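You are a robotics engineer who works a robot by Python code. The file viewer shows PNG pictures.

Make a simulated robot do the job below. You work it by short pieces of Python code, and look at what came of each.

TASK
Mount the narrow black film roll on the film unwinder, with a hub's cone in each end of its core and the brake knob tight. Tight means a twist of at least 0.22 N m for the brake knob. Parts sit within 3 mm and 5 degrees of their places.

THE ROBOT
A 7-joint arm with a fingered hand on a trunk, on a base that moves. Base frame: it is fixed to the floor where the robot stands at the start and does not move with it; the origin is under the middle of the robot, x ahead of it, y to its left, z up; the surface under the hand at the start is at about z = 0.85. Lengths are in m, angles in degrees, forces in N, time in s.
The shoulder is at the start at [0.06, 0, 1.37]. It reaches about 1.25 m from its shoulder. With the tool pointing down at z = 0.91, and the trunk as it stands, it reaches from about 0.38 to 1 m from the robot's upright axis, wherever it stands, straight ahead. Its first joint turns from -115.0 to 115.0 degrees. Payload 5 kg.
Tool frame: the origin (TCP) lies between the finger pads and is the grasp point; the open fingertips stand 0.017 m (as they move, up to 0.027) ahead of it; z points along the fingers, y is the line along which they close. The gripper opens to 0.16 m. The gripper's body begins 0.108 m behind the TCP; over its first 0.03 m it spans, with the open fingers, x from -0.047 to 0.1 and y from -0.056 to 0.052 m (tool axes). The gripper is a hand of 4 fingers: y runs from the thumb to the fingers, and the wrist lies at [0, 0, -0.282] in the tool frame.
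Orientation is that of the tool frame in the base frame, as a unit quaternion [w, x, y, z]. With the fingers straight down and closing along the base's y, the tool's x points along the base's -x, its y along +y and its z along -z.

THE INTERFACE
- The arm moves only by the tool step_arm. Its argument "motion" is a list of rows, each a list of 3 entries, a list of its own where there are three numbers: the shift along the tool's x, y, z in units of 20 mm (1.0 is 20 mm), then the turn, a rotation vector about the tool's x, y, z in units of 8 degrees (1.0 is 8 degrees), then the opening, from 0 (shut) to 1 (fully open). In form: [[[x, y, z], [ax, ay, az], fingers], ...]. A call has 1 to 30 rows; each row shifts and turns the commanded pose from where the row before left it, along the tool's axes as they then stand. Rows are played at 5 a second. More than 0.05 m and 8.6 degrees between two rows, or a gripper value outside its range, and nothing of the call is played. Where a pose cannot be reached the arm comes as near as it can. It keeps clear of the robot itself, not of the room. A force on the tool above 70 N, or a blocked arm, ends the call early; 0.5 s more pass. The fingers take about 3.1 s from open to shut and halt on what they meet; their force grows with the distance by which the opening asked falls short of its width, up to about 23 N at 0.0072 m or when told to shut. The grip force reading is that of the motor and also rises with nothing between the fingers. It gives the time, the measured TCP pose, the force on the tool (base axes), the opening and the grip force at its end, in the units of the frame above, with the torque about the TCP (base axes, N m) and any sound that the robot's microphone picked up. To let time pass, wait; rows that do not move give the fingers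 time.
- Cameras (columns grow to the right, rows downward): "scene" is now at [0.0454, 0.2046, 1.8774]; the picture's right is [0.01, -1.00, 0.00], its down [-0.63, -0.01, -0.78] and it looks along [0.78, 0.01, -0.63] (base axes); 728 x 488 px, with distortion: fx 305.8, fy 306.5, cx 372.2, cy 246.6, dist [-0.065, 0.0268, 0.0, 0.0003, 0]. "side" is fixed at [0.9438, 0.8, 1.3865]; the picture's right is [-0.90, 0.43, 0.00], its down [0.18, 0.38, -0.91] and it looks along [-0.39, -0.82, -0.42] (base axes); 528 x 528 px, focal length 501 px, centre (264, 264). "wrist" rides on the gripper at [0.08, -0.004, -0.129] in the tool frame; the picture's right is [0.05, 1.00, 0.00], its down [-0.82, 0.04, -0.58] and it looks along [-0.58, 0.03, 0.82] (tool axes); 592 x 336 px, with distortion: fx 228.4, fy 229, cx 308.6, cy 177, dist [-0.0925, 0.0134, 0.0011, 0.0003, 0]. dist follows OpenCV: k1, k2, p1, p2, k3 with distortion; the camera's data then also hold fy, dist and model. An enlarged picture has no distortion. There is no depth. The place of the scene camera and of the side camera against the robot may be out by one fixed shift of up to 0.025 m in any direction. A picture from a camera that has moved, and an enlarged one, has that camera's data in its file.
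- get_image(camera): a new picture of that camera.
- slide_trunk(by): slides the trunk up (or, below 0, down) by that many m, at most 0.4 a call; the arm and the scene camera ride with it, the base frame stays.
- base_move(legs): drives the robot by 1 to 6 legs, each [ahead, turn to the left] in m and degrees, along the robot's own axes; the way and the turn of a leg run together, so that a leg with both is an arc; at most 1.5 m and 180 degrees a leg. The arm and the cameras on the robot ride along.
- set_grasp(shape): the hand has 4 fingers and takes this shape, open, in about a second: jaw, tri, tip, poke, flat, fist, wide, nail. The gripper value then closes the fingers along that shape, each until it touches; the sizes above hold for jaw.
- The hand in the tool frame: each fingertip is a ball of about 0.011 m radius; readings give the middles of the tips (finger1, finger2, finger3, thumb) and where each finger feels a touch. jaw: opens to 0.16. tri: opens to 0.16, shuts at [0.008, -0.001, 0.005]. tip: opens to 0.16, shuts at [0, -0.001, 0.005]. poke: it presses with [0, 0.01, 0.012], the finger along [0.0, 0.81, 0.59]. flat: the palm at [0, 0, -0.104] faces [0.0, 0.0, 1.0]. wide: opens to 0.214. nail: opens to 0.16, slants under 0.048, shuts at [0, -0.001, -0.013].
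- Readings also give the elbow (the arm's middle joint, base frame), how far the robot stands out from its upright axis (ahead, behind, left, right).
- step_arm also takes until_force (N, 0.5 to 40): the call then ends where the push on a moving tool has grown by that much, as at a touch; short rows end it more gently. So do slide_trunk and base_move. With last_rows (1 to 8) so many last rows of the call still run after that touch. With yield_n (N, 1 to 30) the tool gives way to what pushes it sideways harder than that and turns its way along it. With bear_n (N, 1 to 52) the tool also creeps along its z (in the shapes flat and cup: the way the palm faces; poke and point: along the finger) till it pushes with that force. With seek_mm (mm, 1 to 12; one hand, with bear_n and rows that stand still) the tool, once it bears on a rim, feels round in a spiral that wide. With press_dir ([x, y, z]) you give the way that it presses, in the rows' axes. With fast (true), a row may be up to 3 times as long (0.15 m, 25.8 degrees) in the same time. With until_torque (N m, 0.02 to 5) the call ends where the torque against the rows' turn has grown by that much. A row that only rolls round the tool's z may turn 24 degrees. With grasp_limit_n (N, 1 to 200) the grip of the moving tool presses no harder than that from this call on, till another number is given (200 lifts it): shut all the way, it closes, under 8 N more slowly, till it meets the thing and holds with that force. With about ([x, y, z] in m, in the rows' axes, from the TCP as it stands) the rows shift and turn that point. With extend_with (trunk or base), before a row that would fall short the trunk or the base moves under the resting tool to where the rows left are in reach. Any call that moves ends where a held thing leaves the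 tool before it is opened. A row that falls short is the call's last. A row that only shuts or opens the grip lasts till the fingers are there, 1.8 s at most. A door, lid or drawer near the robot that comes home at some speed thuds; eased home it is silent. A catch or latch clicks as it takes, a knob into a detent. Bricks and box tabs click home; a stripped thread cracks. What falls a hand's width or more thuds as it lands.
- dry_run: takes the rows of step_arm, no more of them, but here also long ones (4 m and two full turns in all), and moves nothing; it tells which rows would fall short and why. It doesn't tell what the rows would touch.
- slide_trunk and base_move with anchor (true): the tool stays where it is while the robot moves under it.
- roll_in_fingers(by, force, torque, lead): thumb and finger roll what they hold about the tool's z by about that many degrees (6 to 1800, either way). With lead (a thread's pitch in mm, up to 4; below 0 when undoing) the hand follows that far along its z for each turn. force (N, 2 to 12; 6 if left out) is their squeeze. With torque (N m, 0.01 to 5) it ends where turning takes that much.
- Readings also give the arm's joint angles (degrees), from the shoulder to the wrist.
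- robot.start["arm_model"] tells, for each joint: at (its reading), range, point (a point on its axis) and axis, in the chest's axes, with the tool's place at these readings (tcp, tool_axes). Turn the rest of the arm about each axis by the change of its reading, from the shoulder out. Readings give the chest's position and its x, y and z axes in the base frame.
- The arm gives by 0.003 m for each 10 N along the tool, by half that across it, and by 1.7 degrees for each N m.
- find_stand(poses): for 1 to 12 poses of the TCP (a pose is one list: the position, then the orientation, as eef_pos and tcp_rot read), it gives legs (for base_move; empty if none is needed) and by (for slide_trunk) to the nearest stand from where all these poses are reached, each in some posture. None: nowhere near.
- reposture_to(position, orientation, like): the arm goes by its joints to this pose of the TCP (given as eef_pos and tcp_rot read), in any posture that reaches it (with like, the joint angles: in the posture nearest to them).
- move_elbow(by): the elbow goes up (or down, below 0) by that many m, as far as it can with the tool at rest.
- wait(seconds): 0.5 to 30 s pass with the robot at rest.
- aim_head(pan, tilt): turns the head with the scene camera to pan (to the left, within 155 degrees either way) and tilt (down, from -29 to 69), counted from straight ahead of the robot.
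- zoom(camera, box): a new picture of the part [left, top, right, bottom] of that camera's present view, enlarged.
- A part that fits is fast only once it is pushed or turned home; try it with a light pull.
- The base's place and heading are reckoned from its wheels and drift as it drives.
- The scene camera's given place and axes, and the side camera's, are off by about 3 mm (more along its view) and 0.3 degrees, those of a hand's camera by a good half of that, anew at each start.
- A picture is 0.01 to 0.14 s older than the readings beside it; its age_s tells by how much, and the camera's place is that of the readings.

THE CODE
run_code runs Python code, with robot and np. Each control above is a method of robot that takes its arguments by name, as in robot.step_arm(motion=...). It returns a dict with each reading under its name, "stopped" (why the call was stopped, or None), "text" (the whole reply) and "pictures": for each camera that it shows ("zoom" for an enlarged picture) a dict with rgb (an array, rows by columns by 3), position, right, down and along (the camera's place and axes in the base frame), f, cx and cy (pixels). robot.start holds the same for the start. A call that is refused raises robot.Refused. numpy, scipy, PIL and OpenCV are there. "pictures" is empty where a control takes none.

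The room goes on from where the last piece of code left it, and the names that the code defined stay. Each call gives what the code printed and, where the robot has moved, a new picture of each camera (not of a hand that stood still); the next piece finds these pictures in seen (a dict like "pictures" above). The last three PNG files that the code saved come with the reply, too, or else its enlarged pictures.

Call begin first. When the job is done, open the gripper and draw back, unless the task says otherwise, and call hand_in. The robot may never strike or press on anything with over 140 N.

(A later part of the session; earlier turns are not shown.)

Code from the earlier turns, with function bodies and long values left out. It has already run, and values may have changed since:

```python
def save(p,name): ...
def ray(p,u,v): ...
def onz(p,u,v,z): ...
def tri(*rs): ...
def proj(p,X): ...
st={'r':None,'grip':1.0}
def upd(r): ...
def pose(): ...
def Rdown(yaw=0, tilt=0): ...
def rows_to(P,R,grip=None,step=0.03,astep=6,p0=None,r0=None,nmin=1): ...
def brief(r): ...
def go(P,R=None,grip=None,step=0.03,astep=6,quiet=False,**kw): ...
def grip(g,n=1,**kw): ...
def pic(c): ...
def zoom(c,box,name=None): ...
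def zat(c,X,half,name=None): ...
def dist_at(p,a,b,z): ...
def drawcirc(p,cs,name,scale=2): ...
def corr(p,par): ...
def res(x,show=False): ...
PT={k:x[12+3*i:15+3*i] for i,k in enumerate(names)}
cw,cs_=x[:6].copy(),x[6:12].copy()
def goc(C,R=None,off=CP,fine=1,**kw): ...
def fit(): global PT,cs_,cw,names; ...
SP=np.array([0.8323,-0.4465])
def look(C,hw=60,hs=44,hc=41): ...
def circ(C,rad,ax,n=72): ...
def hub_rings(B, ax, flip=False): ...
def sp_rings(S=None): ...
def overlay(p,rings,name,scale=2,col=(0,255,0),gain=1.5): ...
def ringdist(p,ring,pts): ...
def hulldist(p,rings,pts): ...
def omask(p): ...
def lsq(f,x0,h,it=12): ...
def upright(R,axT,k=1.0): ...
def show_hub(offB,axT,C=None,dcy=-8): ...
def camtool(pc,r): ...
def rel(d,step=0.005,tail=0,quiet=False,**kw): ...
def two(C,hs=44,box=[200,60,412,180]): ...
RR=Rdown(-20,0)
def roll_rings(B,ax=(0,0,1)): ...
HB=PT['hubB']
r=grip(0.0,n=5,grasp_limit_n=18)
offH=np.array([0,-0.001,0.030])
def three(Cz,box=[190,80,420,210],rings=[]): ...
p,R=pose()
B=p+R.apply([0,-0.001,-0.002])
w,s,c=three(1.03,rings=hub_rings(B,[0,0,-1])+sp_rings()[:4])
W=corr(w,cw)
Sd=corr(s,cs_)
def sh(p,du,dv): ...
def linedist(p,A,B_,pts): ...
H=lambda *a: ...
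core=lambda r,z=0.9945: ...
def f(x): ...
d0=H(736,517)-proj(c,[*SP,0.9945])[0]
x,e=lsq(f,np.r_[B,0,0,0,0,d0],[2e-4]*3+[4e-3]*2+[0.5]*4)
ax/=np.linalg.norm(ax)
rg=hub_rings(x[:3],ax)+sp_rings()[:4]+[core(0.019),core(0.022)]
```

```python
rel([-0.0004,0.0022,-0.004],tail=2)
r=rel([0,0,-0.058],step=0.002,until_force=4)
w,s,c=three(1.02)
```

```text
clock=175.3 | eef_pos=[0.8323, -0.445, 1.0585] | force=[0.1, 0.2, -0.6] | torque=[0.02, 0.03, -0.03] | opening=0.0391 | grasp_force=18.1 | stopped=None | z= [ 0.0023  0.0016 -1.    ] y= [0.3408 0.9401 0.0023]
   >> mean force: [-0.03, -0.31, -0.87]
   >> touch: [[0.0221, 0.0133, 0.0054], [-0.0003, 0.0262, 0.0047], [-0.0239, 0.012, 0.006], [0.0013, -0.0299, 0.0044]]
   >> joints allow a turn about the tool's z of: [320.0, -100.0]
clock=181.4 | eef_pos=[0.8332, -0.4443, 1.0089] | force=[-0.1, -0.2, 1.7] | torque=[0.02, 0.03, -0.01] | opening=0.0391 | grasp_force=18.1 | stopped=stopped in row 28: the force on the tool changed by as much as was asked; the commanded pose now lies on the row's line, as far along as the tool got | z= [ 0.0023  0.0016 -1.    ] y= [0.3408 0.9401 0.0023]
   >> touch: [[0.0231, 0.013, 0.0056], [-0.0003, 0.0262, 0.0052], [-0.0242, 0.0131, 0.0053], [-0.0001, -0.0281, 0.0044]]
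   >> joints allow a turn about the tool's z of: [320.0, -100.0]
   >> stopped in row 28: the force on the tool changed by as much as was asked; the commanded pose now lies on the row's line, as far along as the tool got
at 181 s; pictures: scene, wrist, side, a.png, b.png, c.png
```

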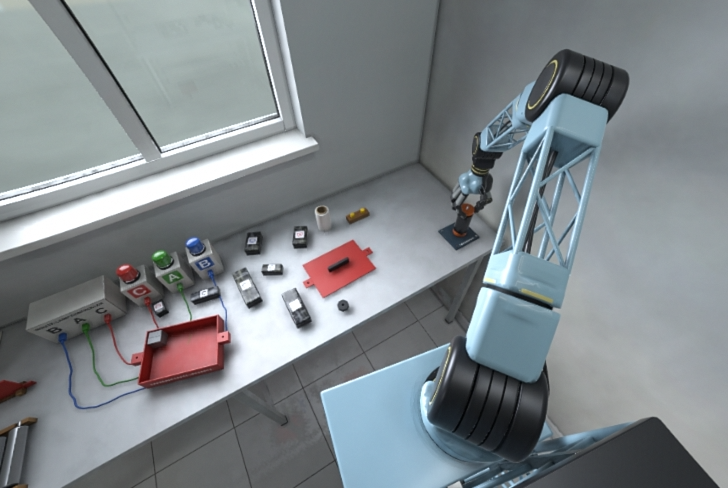

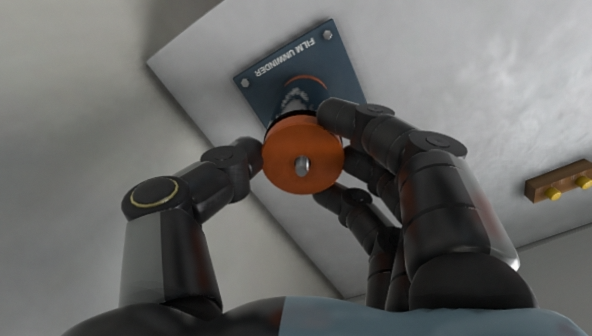

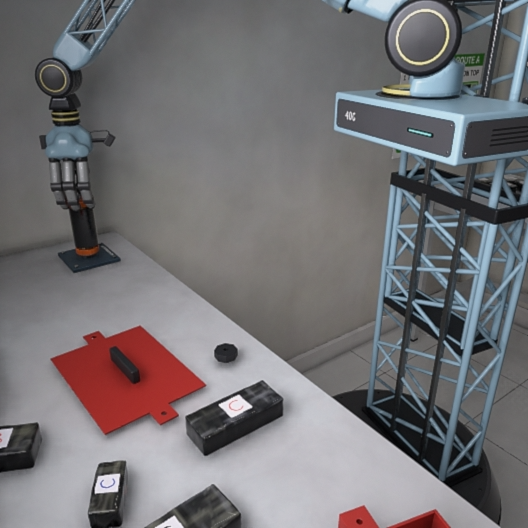

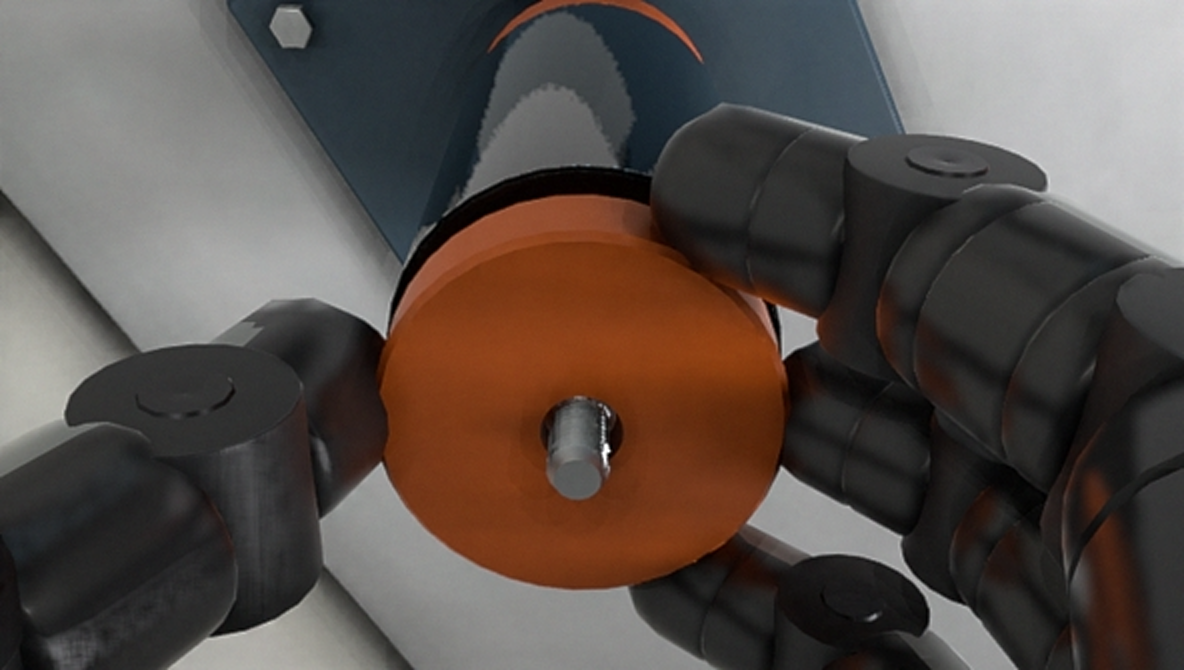

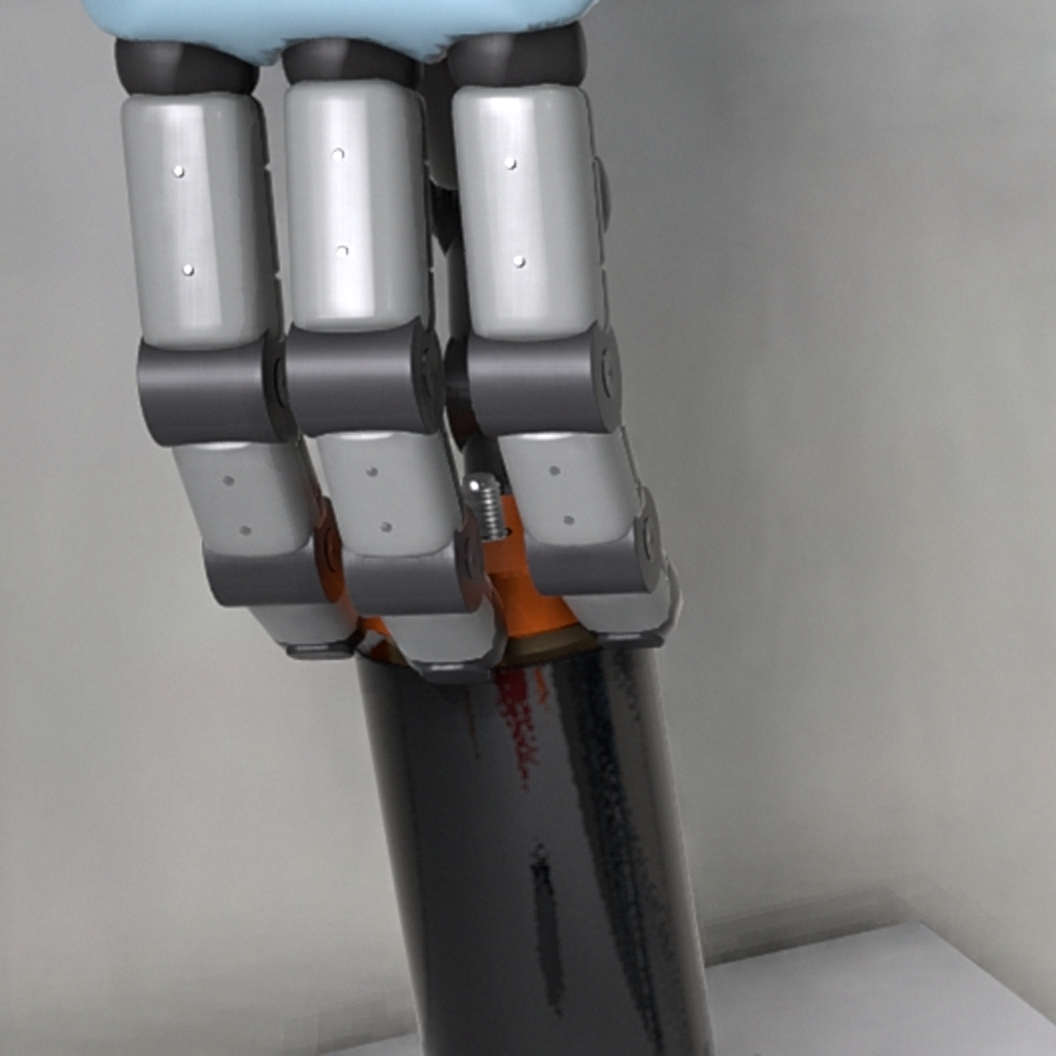

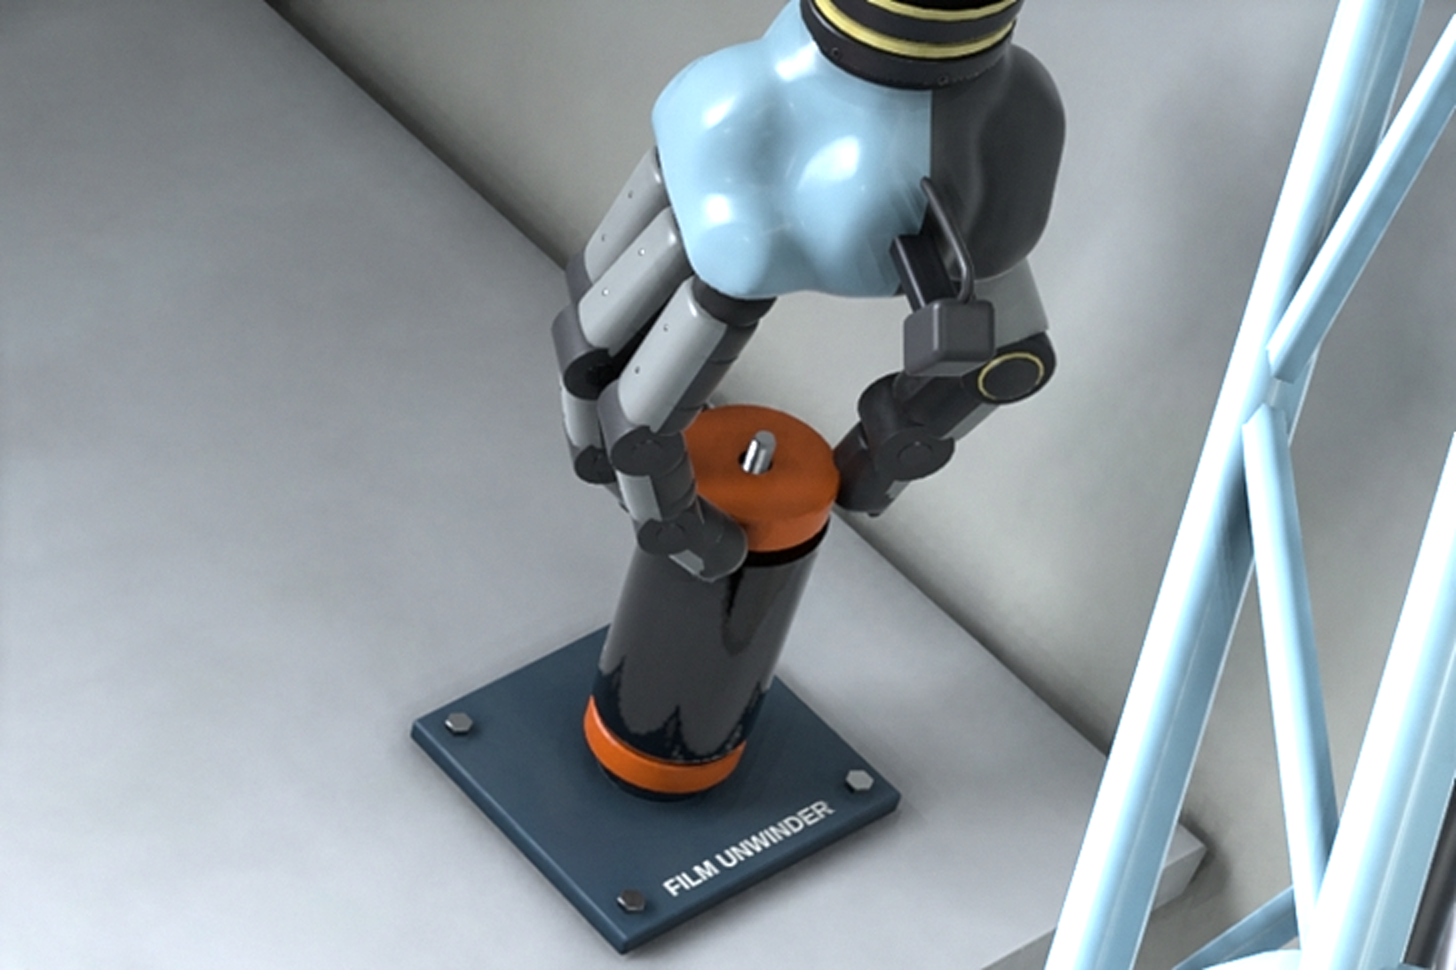

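```python
grip(0.55,n=4)
rel([0,0,0.09],step=0.01,until_force=5,tail=2)
s=zat('side',[SP[0],SP[1],0.96],48)
overlay(corr(s,cs_),hub_rings([SP[0],SP[1],1.0085],[0,0,-1])[:3]+sp_rings()[:2],'a.png')
KN=PT['knob']
s2=zat('side',KN,44);overlay(corr(s2,cs_),[circ(KN,0.0217,[0,0,1]),circ(KN-[0,0,0.014],0.0217,[0,0,1]),circ([KN[0],KN[1],0.8504],0.011,[0,0,1])],'b.png',gain=1.5)
```

```text
clock=183.6 | eef_pos=[0.8333, -0.4444, 1.0086] | force=[1.3, -0.4, -0.3] | torque=[0.01, -0.03, 0.0] | opening=0.0897 | grasp_force=0.1 | stopped=None | z= [ 0.0023  0.0016 -1.    ] y= [0.3408 0.9401 0.0023]
   >> mean force: [-0.23, 0.16, 0.53]
   >> joints allow a turn about the tool's z of: [320.0, -100.0]
clock=187.8 | eef_pos=[0.8333, -0.4447, 1.0973] | force=[-0.4, 0.9, 0.4] | torque=[0.01, 0.01, 0.02] | opening=0.0889 | grasp_force=0.0 | stopped=None | z= [ 0.0023  0.0016 -1.    ] y= [0.3408 0.9401 0.0023]
   >> mean force: [-0.45, 0.02, 0.37]
   >> joints allow a turn about the tool's z of: [320.0, -100.0]
at 188 s; pictures: scene, wrist, side, a.png, b.png
```

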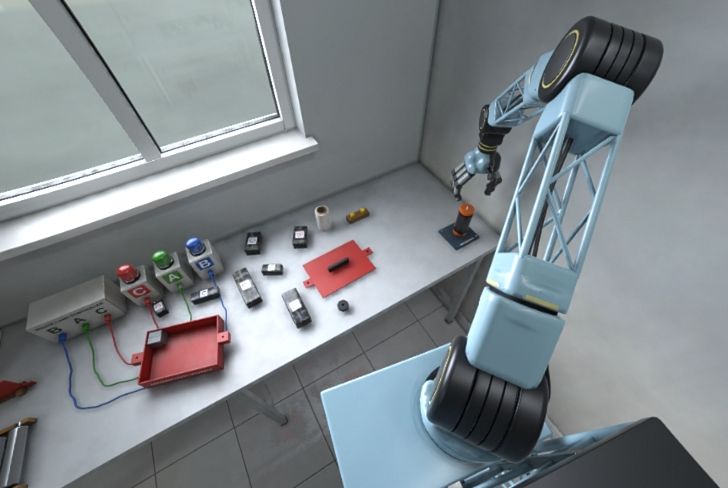

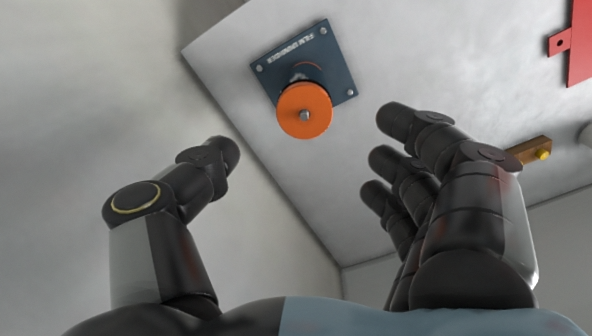

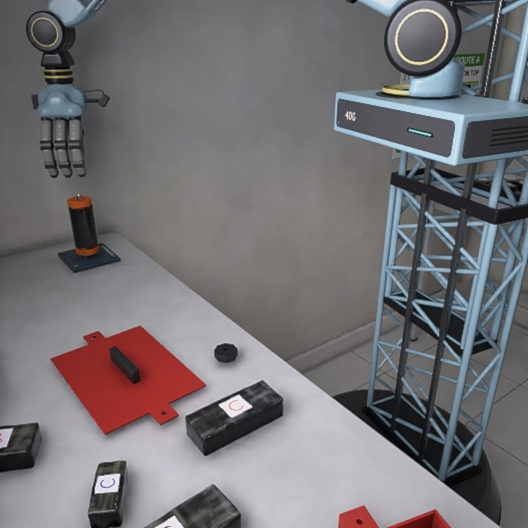

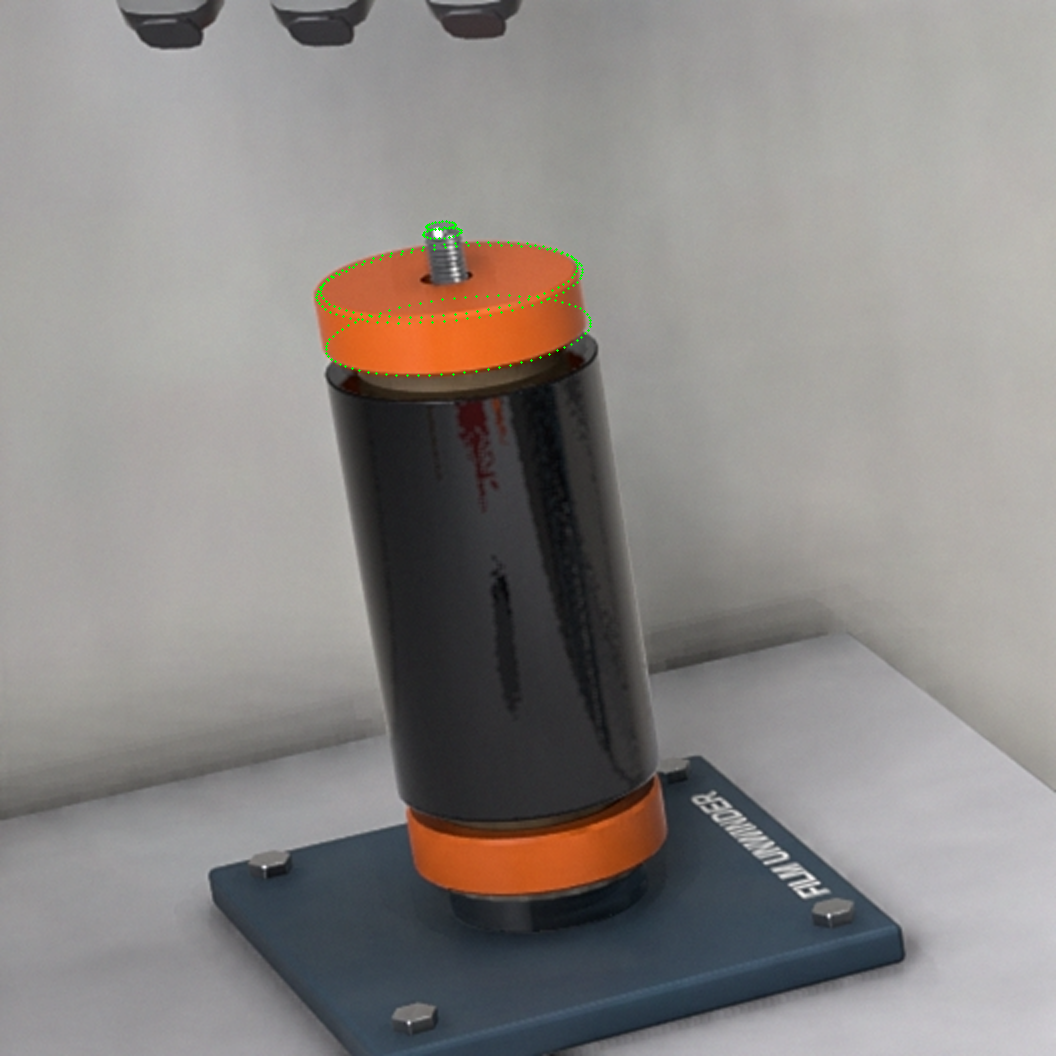

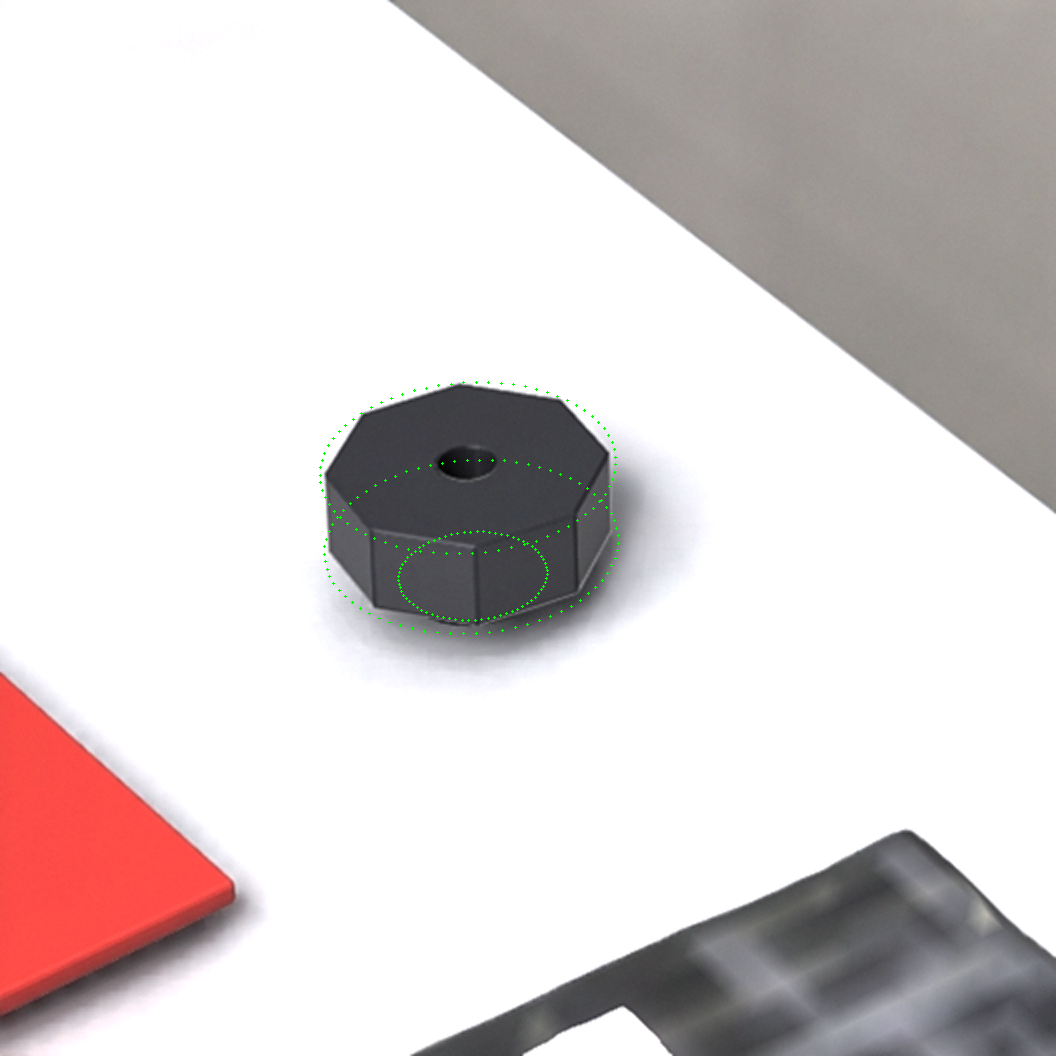

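```python
RK=Rdown(4,0)
goc([0.74,-0.15,1.10],Rdown(-8,0),off=np.zeros(3),fine=0,step=0.03,quiet=True)
goc([KN[0],KN[1],1.03],RK,off=np.zeros(3),fine=0,step=0.03,quiet=True,grip=0.40)
goc([KN[0],KN[1],0.92],RK,off=np.zeros(3),fine=0,step=0.015)
upd(robot.wait(seconds=0.7))
def octa(C,r,a0,ax=(0,0,1),n=8,sub=6):
    ax=np.array(ax,float);ax/=np.linalg.norm(ax)
    e1=np.cross([0,1,0],ax);e1/=np.linalg.norm(e1);e2=np.cross(ax,e1)
    P=[np.array(C)+r*(np.cos(t)*e1+np.sin(t)*e2) for t in np.radians(a0+22.5+45*np.arange(9))]
    return np.array([P[i]+(P[i+1]-P[i])*k/sub for i in range(8) for k in range(sub)])
w=zat('wrist',KN,50)
overlay(corr(w,cw),[octa(KN,0.021,4),circ(KN,0.0045,[0,0,1],16)],'a.png',gain=1.2)
```

```text
clock=195.1 | eef_pos=[0.679, 0.1133, 0.9188] | force=[0.1, -0.4, 0.2] | torque=[0.02, 0.0, -0.02] | opening=0.0641 | grasp_force=0.0 | stopped=None | z= [-0.008  -0.0003 -1.    ] y= [-0.068   0.9977  0.0003]
   >> joints allow a turn about the tool's z of: [330.0, -160.0]
   centre [0.679  0.1133 0.9188]
at 196 s; pictures: scene, wrist, side, a.png
```

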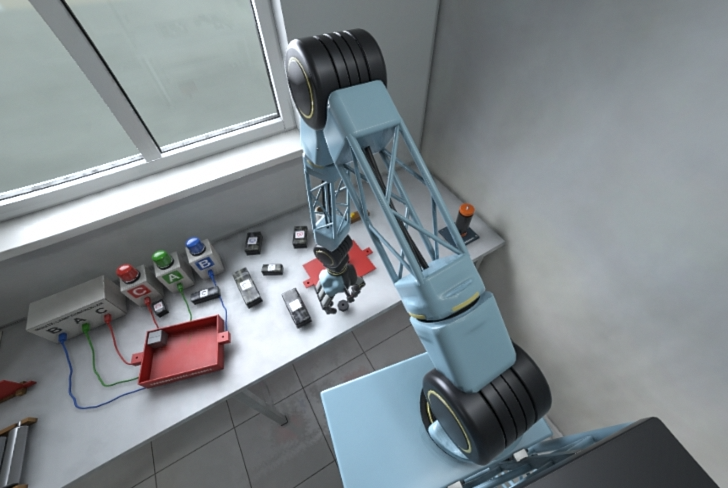

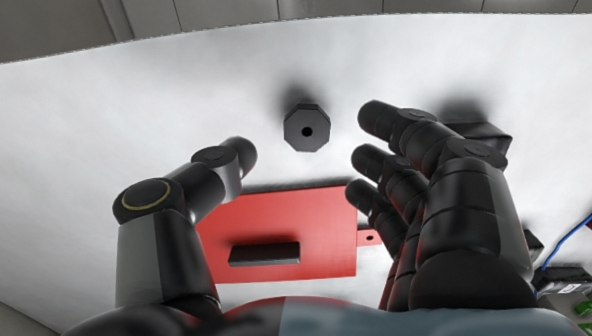

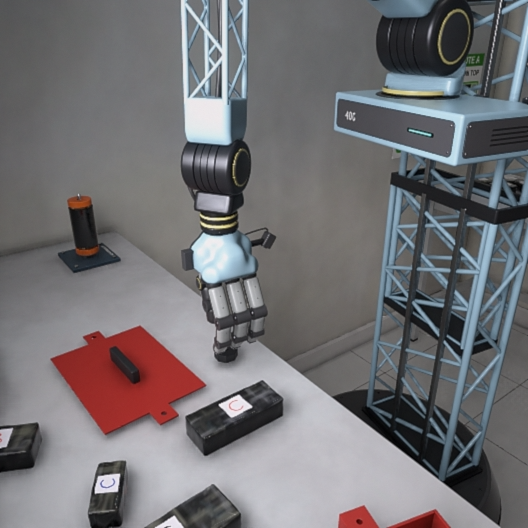

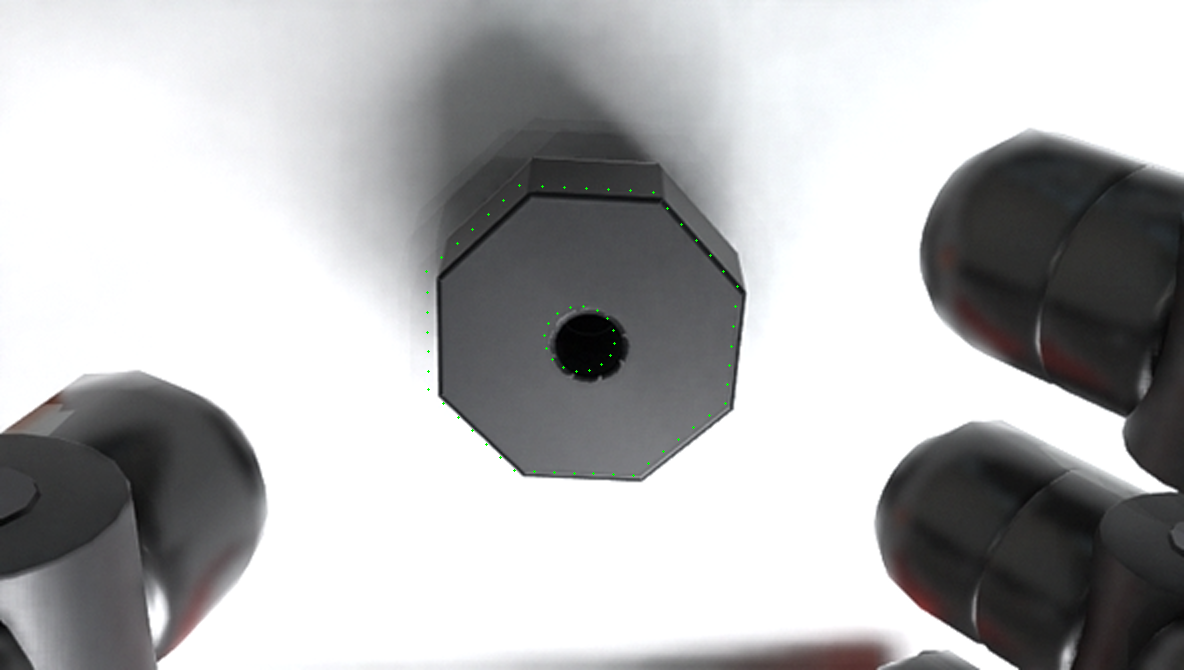

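```python
rel([-0.0003,0.0015,-0.048],step=0.004,until_force=3,tail=2)
grip(0.32,n=2)
w=zoom('wrist',[220,90,390,186]); s=zat('side',KN,44)
overlay(corr(w,cw),[],'a.png',gain=1.2);overlay(corr(s,cs_),[],'b.png',gain=1.2)
print(st['r']['fingertips'])
```

```text
clock=198.9 | eef_pos=[0.6783, 0.116, 0.8708] | force=[0.2, 0.4, 0.8] | torque=[0.02, -0.04, -0.02] | opening=0.0641 | grasp_force=0.0 | stopped=None | z= [-0.006  -0.0002 -1.    ] y= [-0.068   0.9977  0.0002]
   >> mean force: [0.22, 0.26, -0.68]
   >> joints allow a turn about the tool's z of: [360.0, -250.0]
clock=200.1 | eef_pos=[0.6784, 0.1162, 0.8708] | force=[0.4, -0.4, 0.3] | torque=[0.02, -0.01, -0.04] | opening=0.0513 | grasp_force=0.1 | stopped=None | z= [-0.006  -0.0002 -1.    ] y= [-0.068   0.9977  0.0002]
   >> mean force: [-0.06, 0.27, 0.07]
   >> joints allow a turn about the tool's z of: [360.0, -250.0]
[[0.03, 0.0361, 0.006], [0.0002, 0.0366, 0.0059], [-0.0293, 0.0364, 0.0061], [-0.0007, -0.0378, 0.0037]]
at 200 s; pictures: scene, wrist, side, a.png, b.png
```

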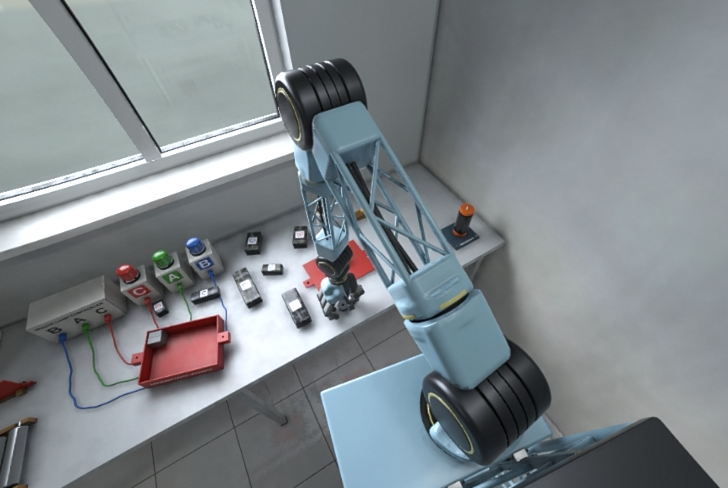

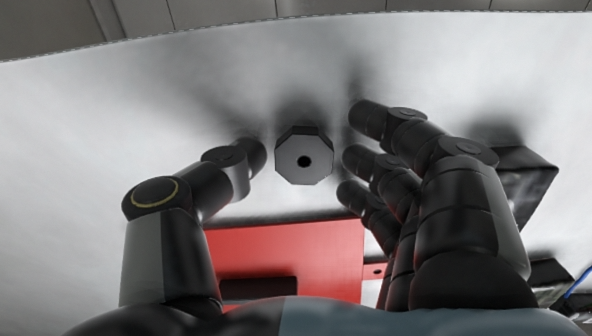

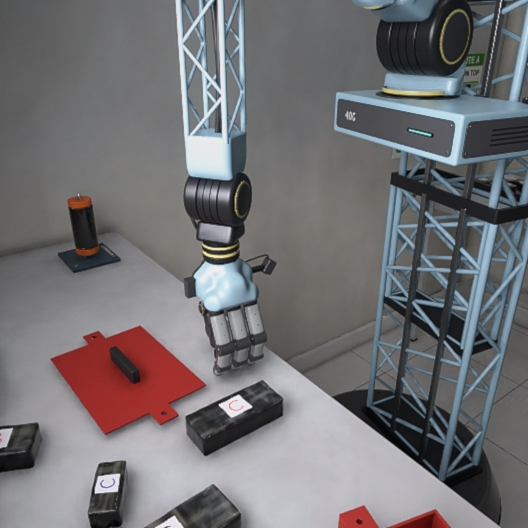

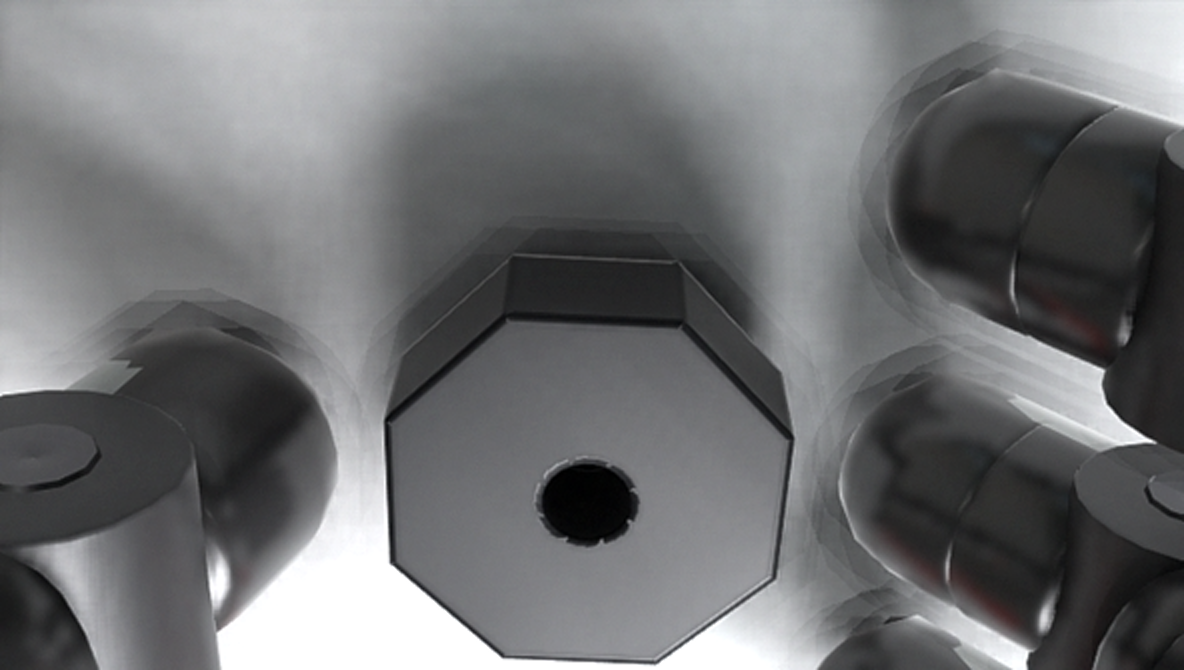

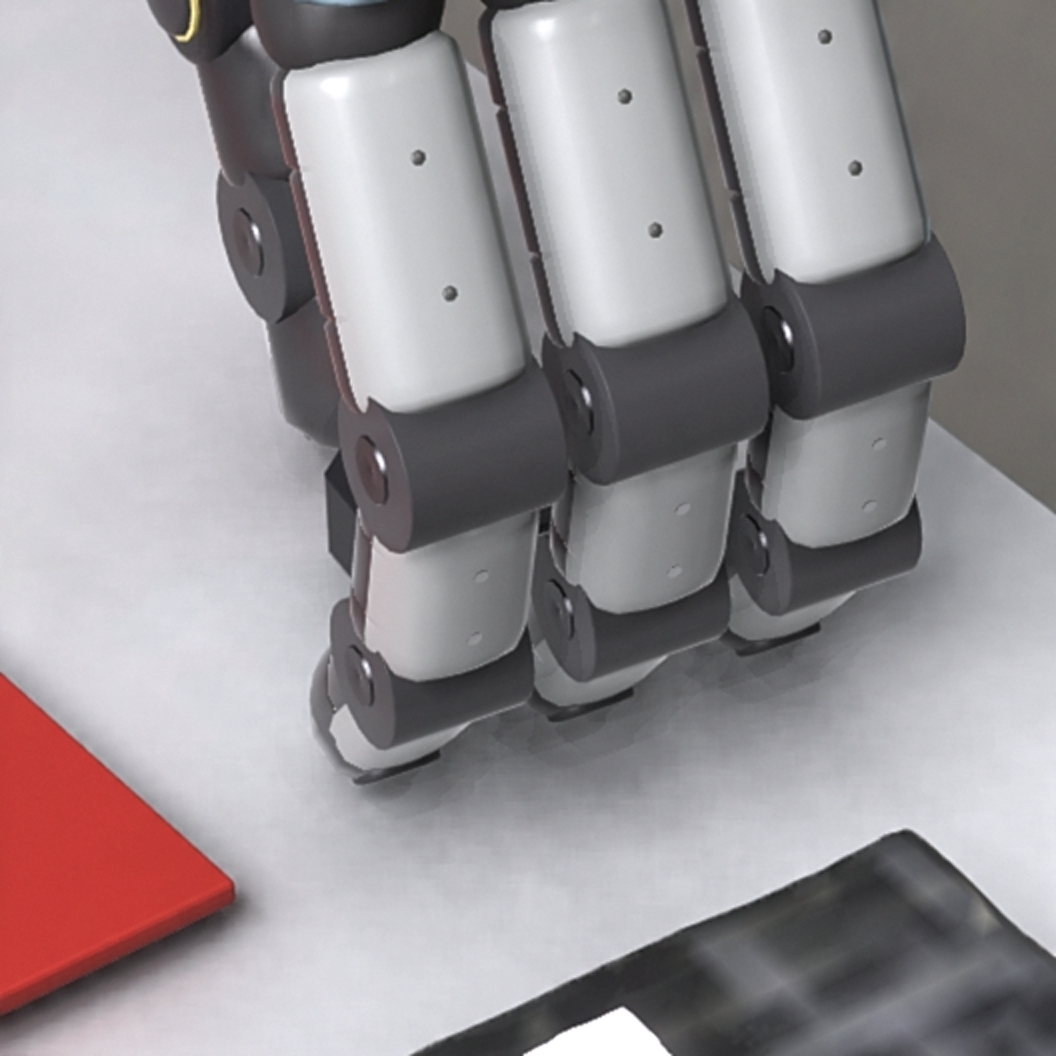

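```python
rel([0,0,0.0006],tail=1,quiet=True)
r=grip(0.0,n=10,grasp_limit_n=18); print(r['fingertips'])
w0=zoom('wrist',[220,100,390,196]);overlay(corr(w0,cw),[],'a.png',gain=1.2)
rel([0,0,0.04],step=0.006,tail=2)
w=zoom('wrist',[220,100,390,196]);overlay(corr(w,cw),[],'b.png',gain=1.2)
print(st['r']['fingertips'])
```

```text
clock=203.7 | eef_pos=[0.6784, 0.1161, 0.8707] | force=[-0.7, -0.1, -0.8] | torque=[0.02, 0.0, 0.0] | opening=0.0207 | grasp_force=17.7 | stopped=None | z= [-0.006  -0.0002 -1.    ] y= [-0.068   0.9977  0.0002]
   >> mean force: [0.16, -0.02, 0.27]
   >> touch: [-, [0.0002, 0.0229, 0.0058], -, [-0.0001, -0.0154, 0.0037]]
   >> joints allow a turn about the tool's z of: [360.0, -250.0]
[[0.0302, 0.001, 0.0029], [-0.0004, 0.0312, 0.0066], [-0.03, 0.0005, 0.0028], [-0.0002, -0.0258, 0.0016]]
clock=205.7 | eef_pos=[0.6795, 0.1153, 0.9126] | force=[0.2, 0.0, 0.1] | torque=[0.0, -0.01, -0.01] | opening=0.0193 | grasp_force=18.3 | stopped=None | z= [-0.006  -0.0002 -1.    ] y= [-0.068   0.9977  0.0002]
   >> mean force: [-0.13, -0.15, 0.18]
   >> touch: [-, [0.0, 0.0223, 0.0066], -, [0.0007, -0.015, 0.0034]]
   >> joints allow a turn about the tool's z of: [330.0, -170.0]
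[[0.0291, -0.0001, 0.0032], [-0.0004, 0.0312, 0.0066], [-0.0294, -0.0016, 0.0025], [0.0006, -0.0252, 0.0034]]
at 206 s; pictures: scene, wrist, side, a.png, b.png
```

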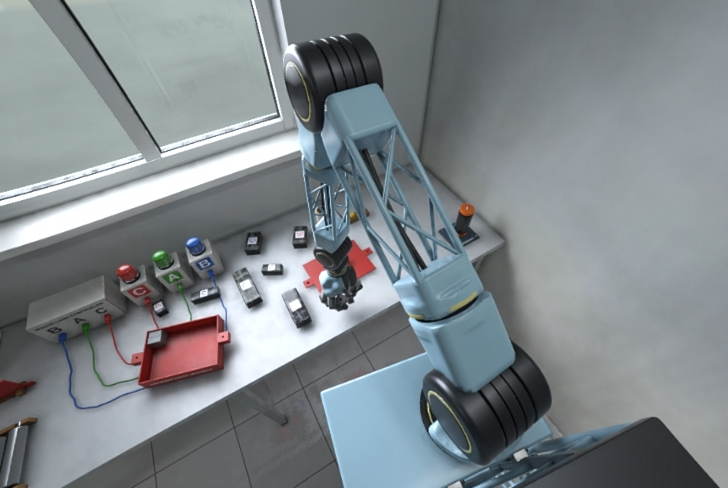

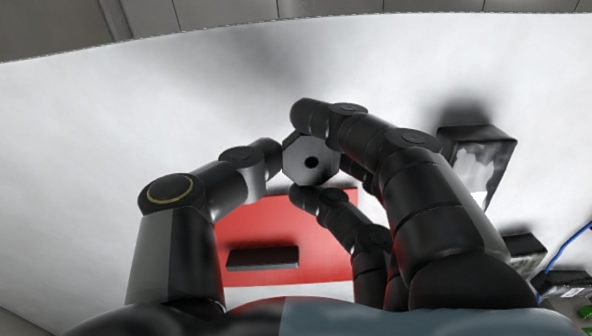

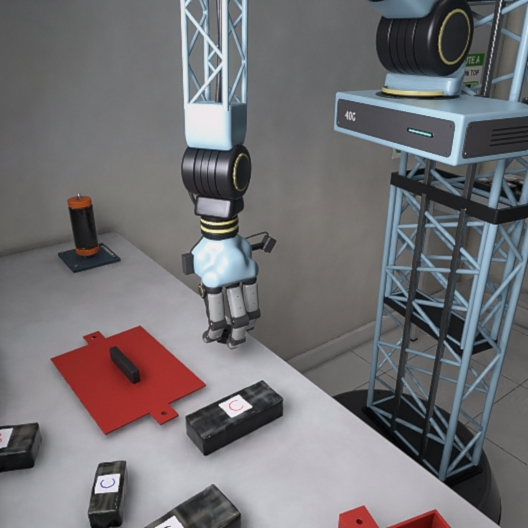

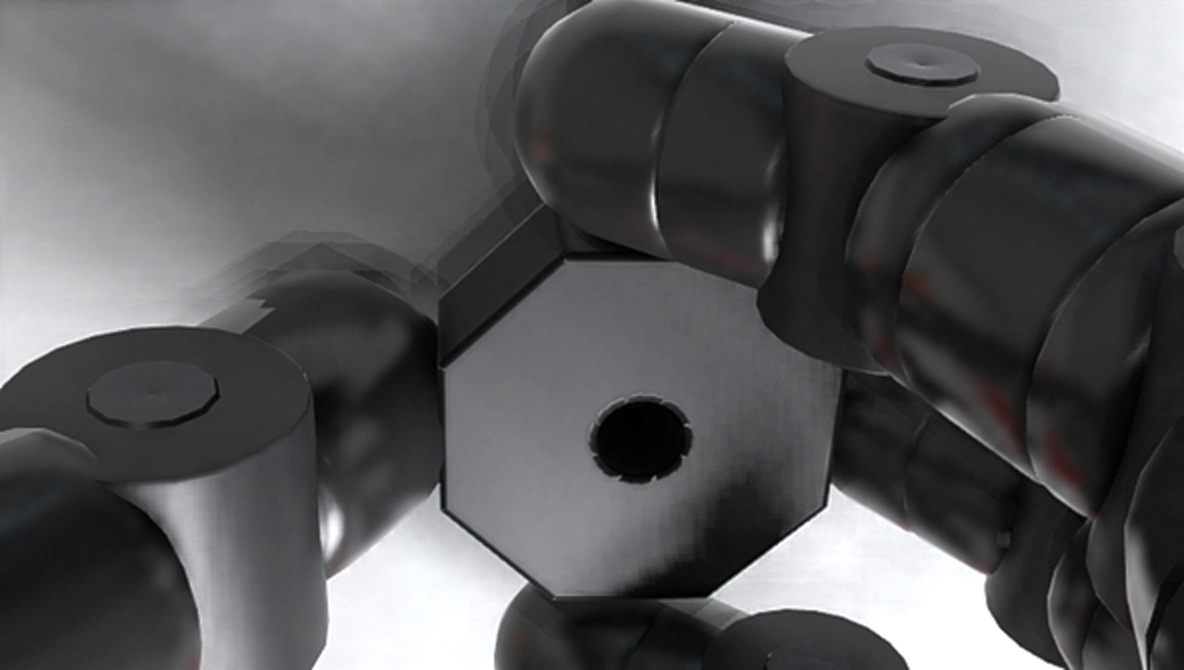

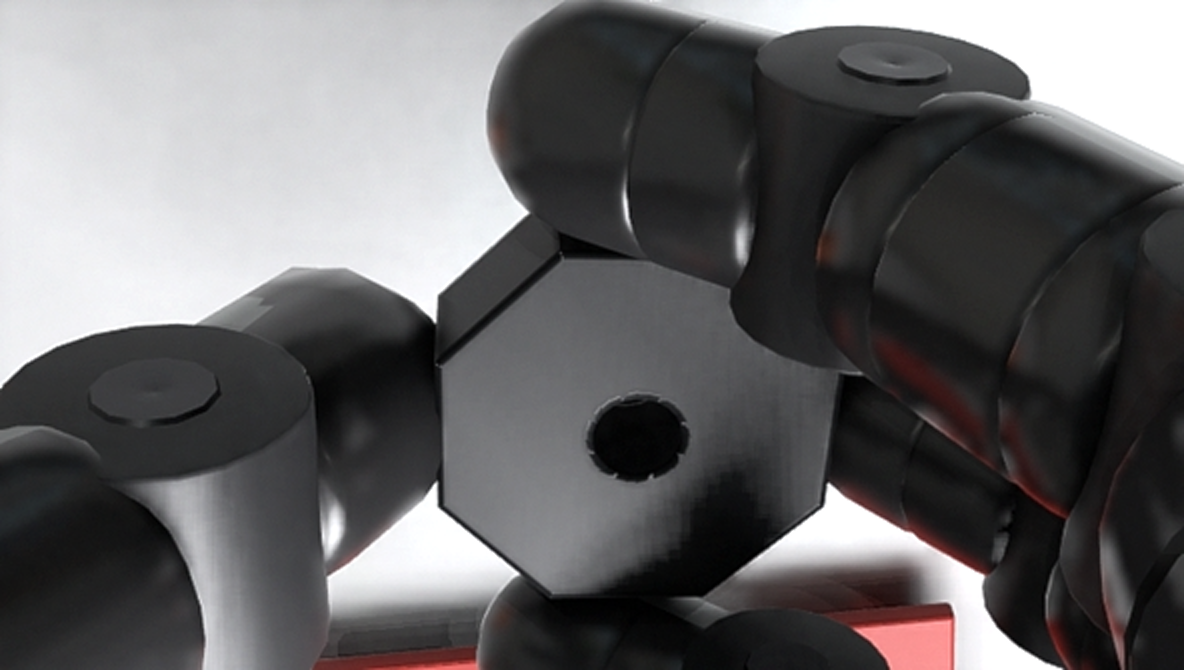

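```python
rel([0,0,0.17],step=0.02,quiet=True)
offK=np.array([0,0.0035,0.0195])
goc([0.76,-0.15,1.07],Rdown(-8,0),off=offK,fine=0,step=0.025,quiet=True)
goc([SP[0],SP[1],1.07],RR,off=offK,fine=0,step=0.02,quiet=True)
goc([SP[0],SP[1],1.034],RR,off=offK,fine=0,step=0.006)
upd(robot.wait(seconds=1.0)); print(st['r']['fingertips'])
def knob_rings(T,ax,a0):
    ax=np.array(ax,float);ax/=np.linalg.norm(ax)
    return [octa(T,0.0208,a0,ax),octa(T-0.014*ax,0.0208,a0,ax),circ(T-0.014*ax,0.012,ax,36),circ(T-0.020*ax,0.012,ax,36),circ(T,0.0045,ax,16)]
p,R=pose();T=p+R.apply([0,0.0035,-0.0005])
w,s,c=three(1.03,box=[210,75,410,188],rings=knob_rings(T,[0,0,1],-20)+sp_rings()[:2]+hub_rings([SP[0],SP[1],1.0085],[0,0,-1])[:1])
```

```text
clock=216.3 | eef_pos=[0.8322, -0.4507, 1.0542] | force=[0.4, -0.5, -1.2] | torque=[-0.01, 0.0, -0.05] | opening=0.0189 | grasp_force=17.9 | stopped=None | z= [-0.0023 -0.0016 -1.    ] y= [ 0.3485  0.9373 -0.0023]
   >> touch: [-, [0.0002, 0.0231, 0.0057], -, [0.0007, -0.0157, 0.0044]]
   >> joints allow a turn about the tool's z of: [320.0, -100.0]
   centre [ 0.8334 -0.4475  1.0347]
[[0.0291, -0.0001, 0.0032], [0.0004, 0.0297, 0.0055], [-0.0294, -0.0016, 0.0025], [-0.0002, -0.0265, 0.0034]]
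at 217 s; pictures: scene, wrist, side, a.png, b.png, c.png
```

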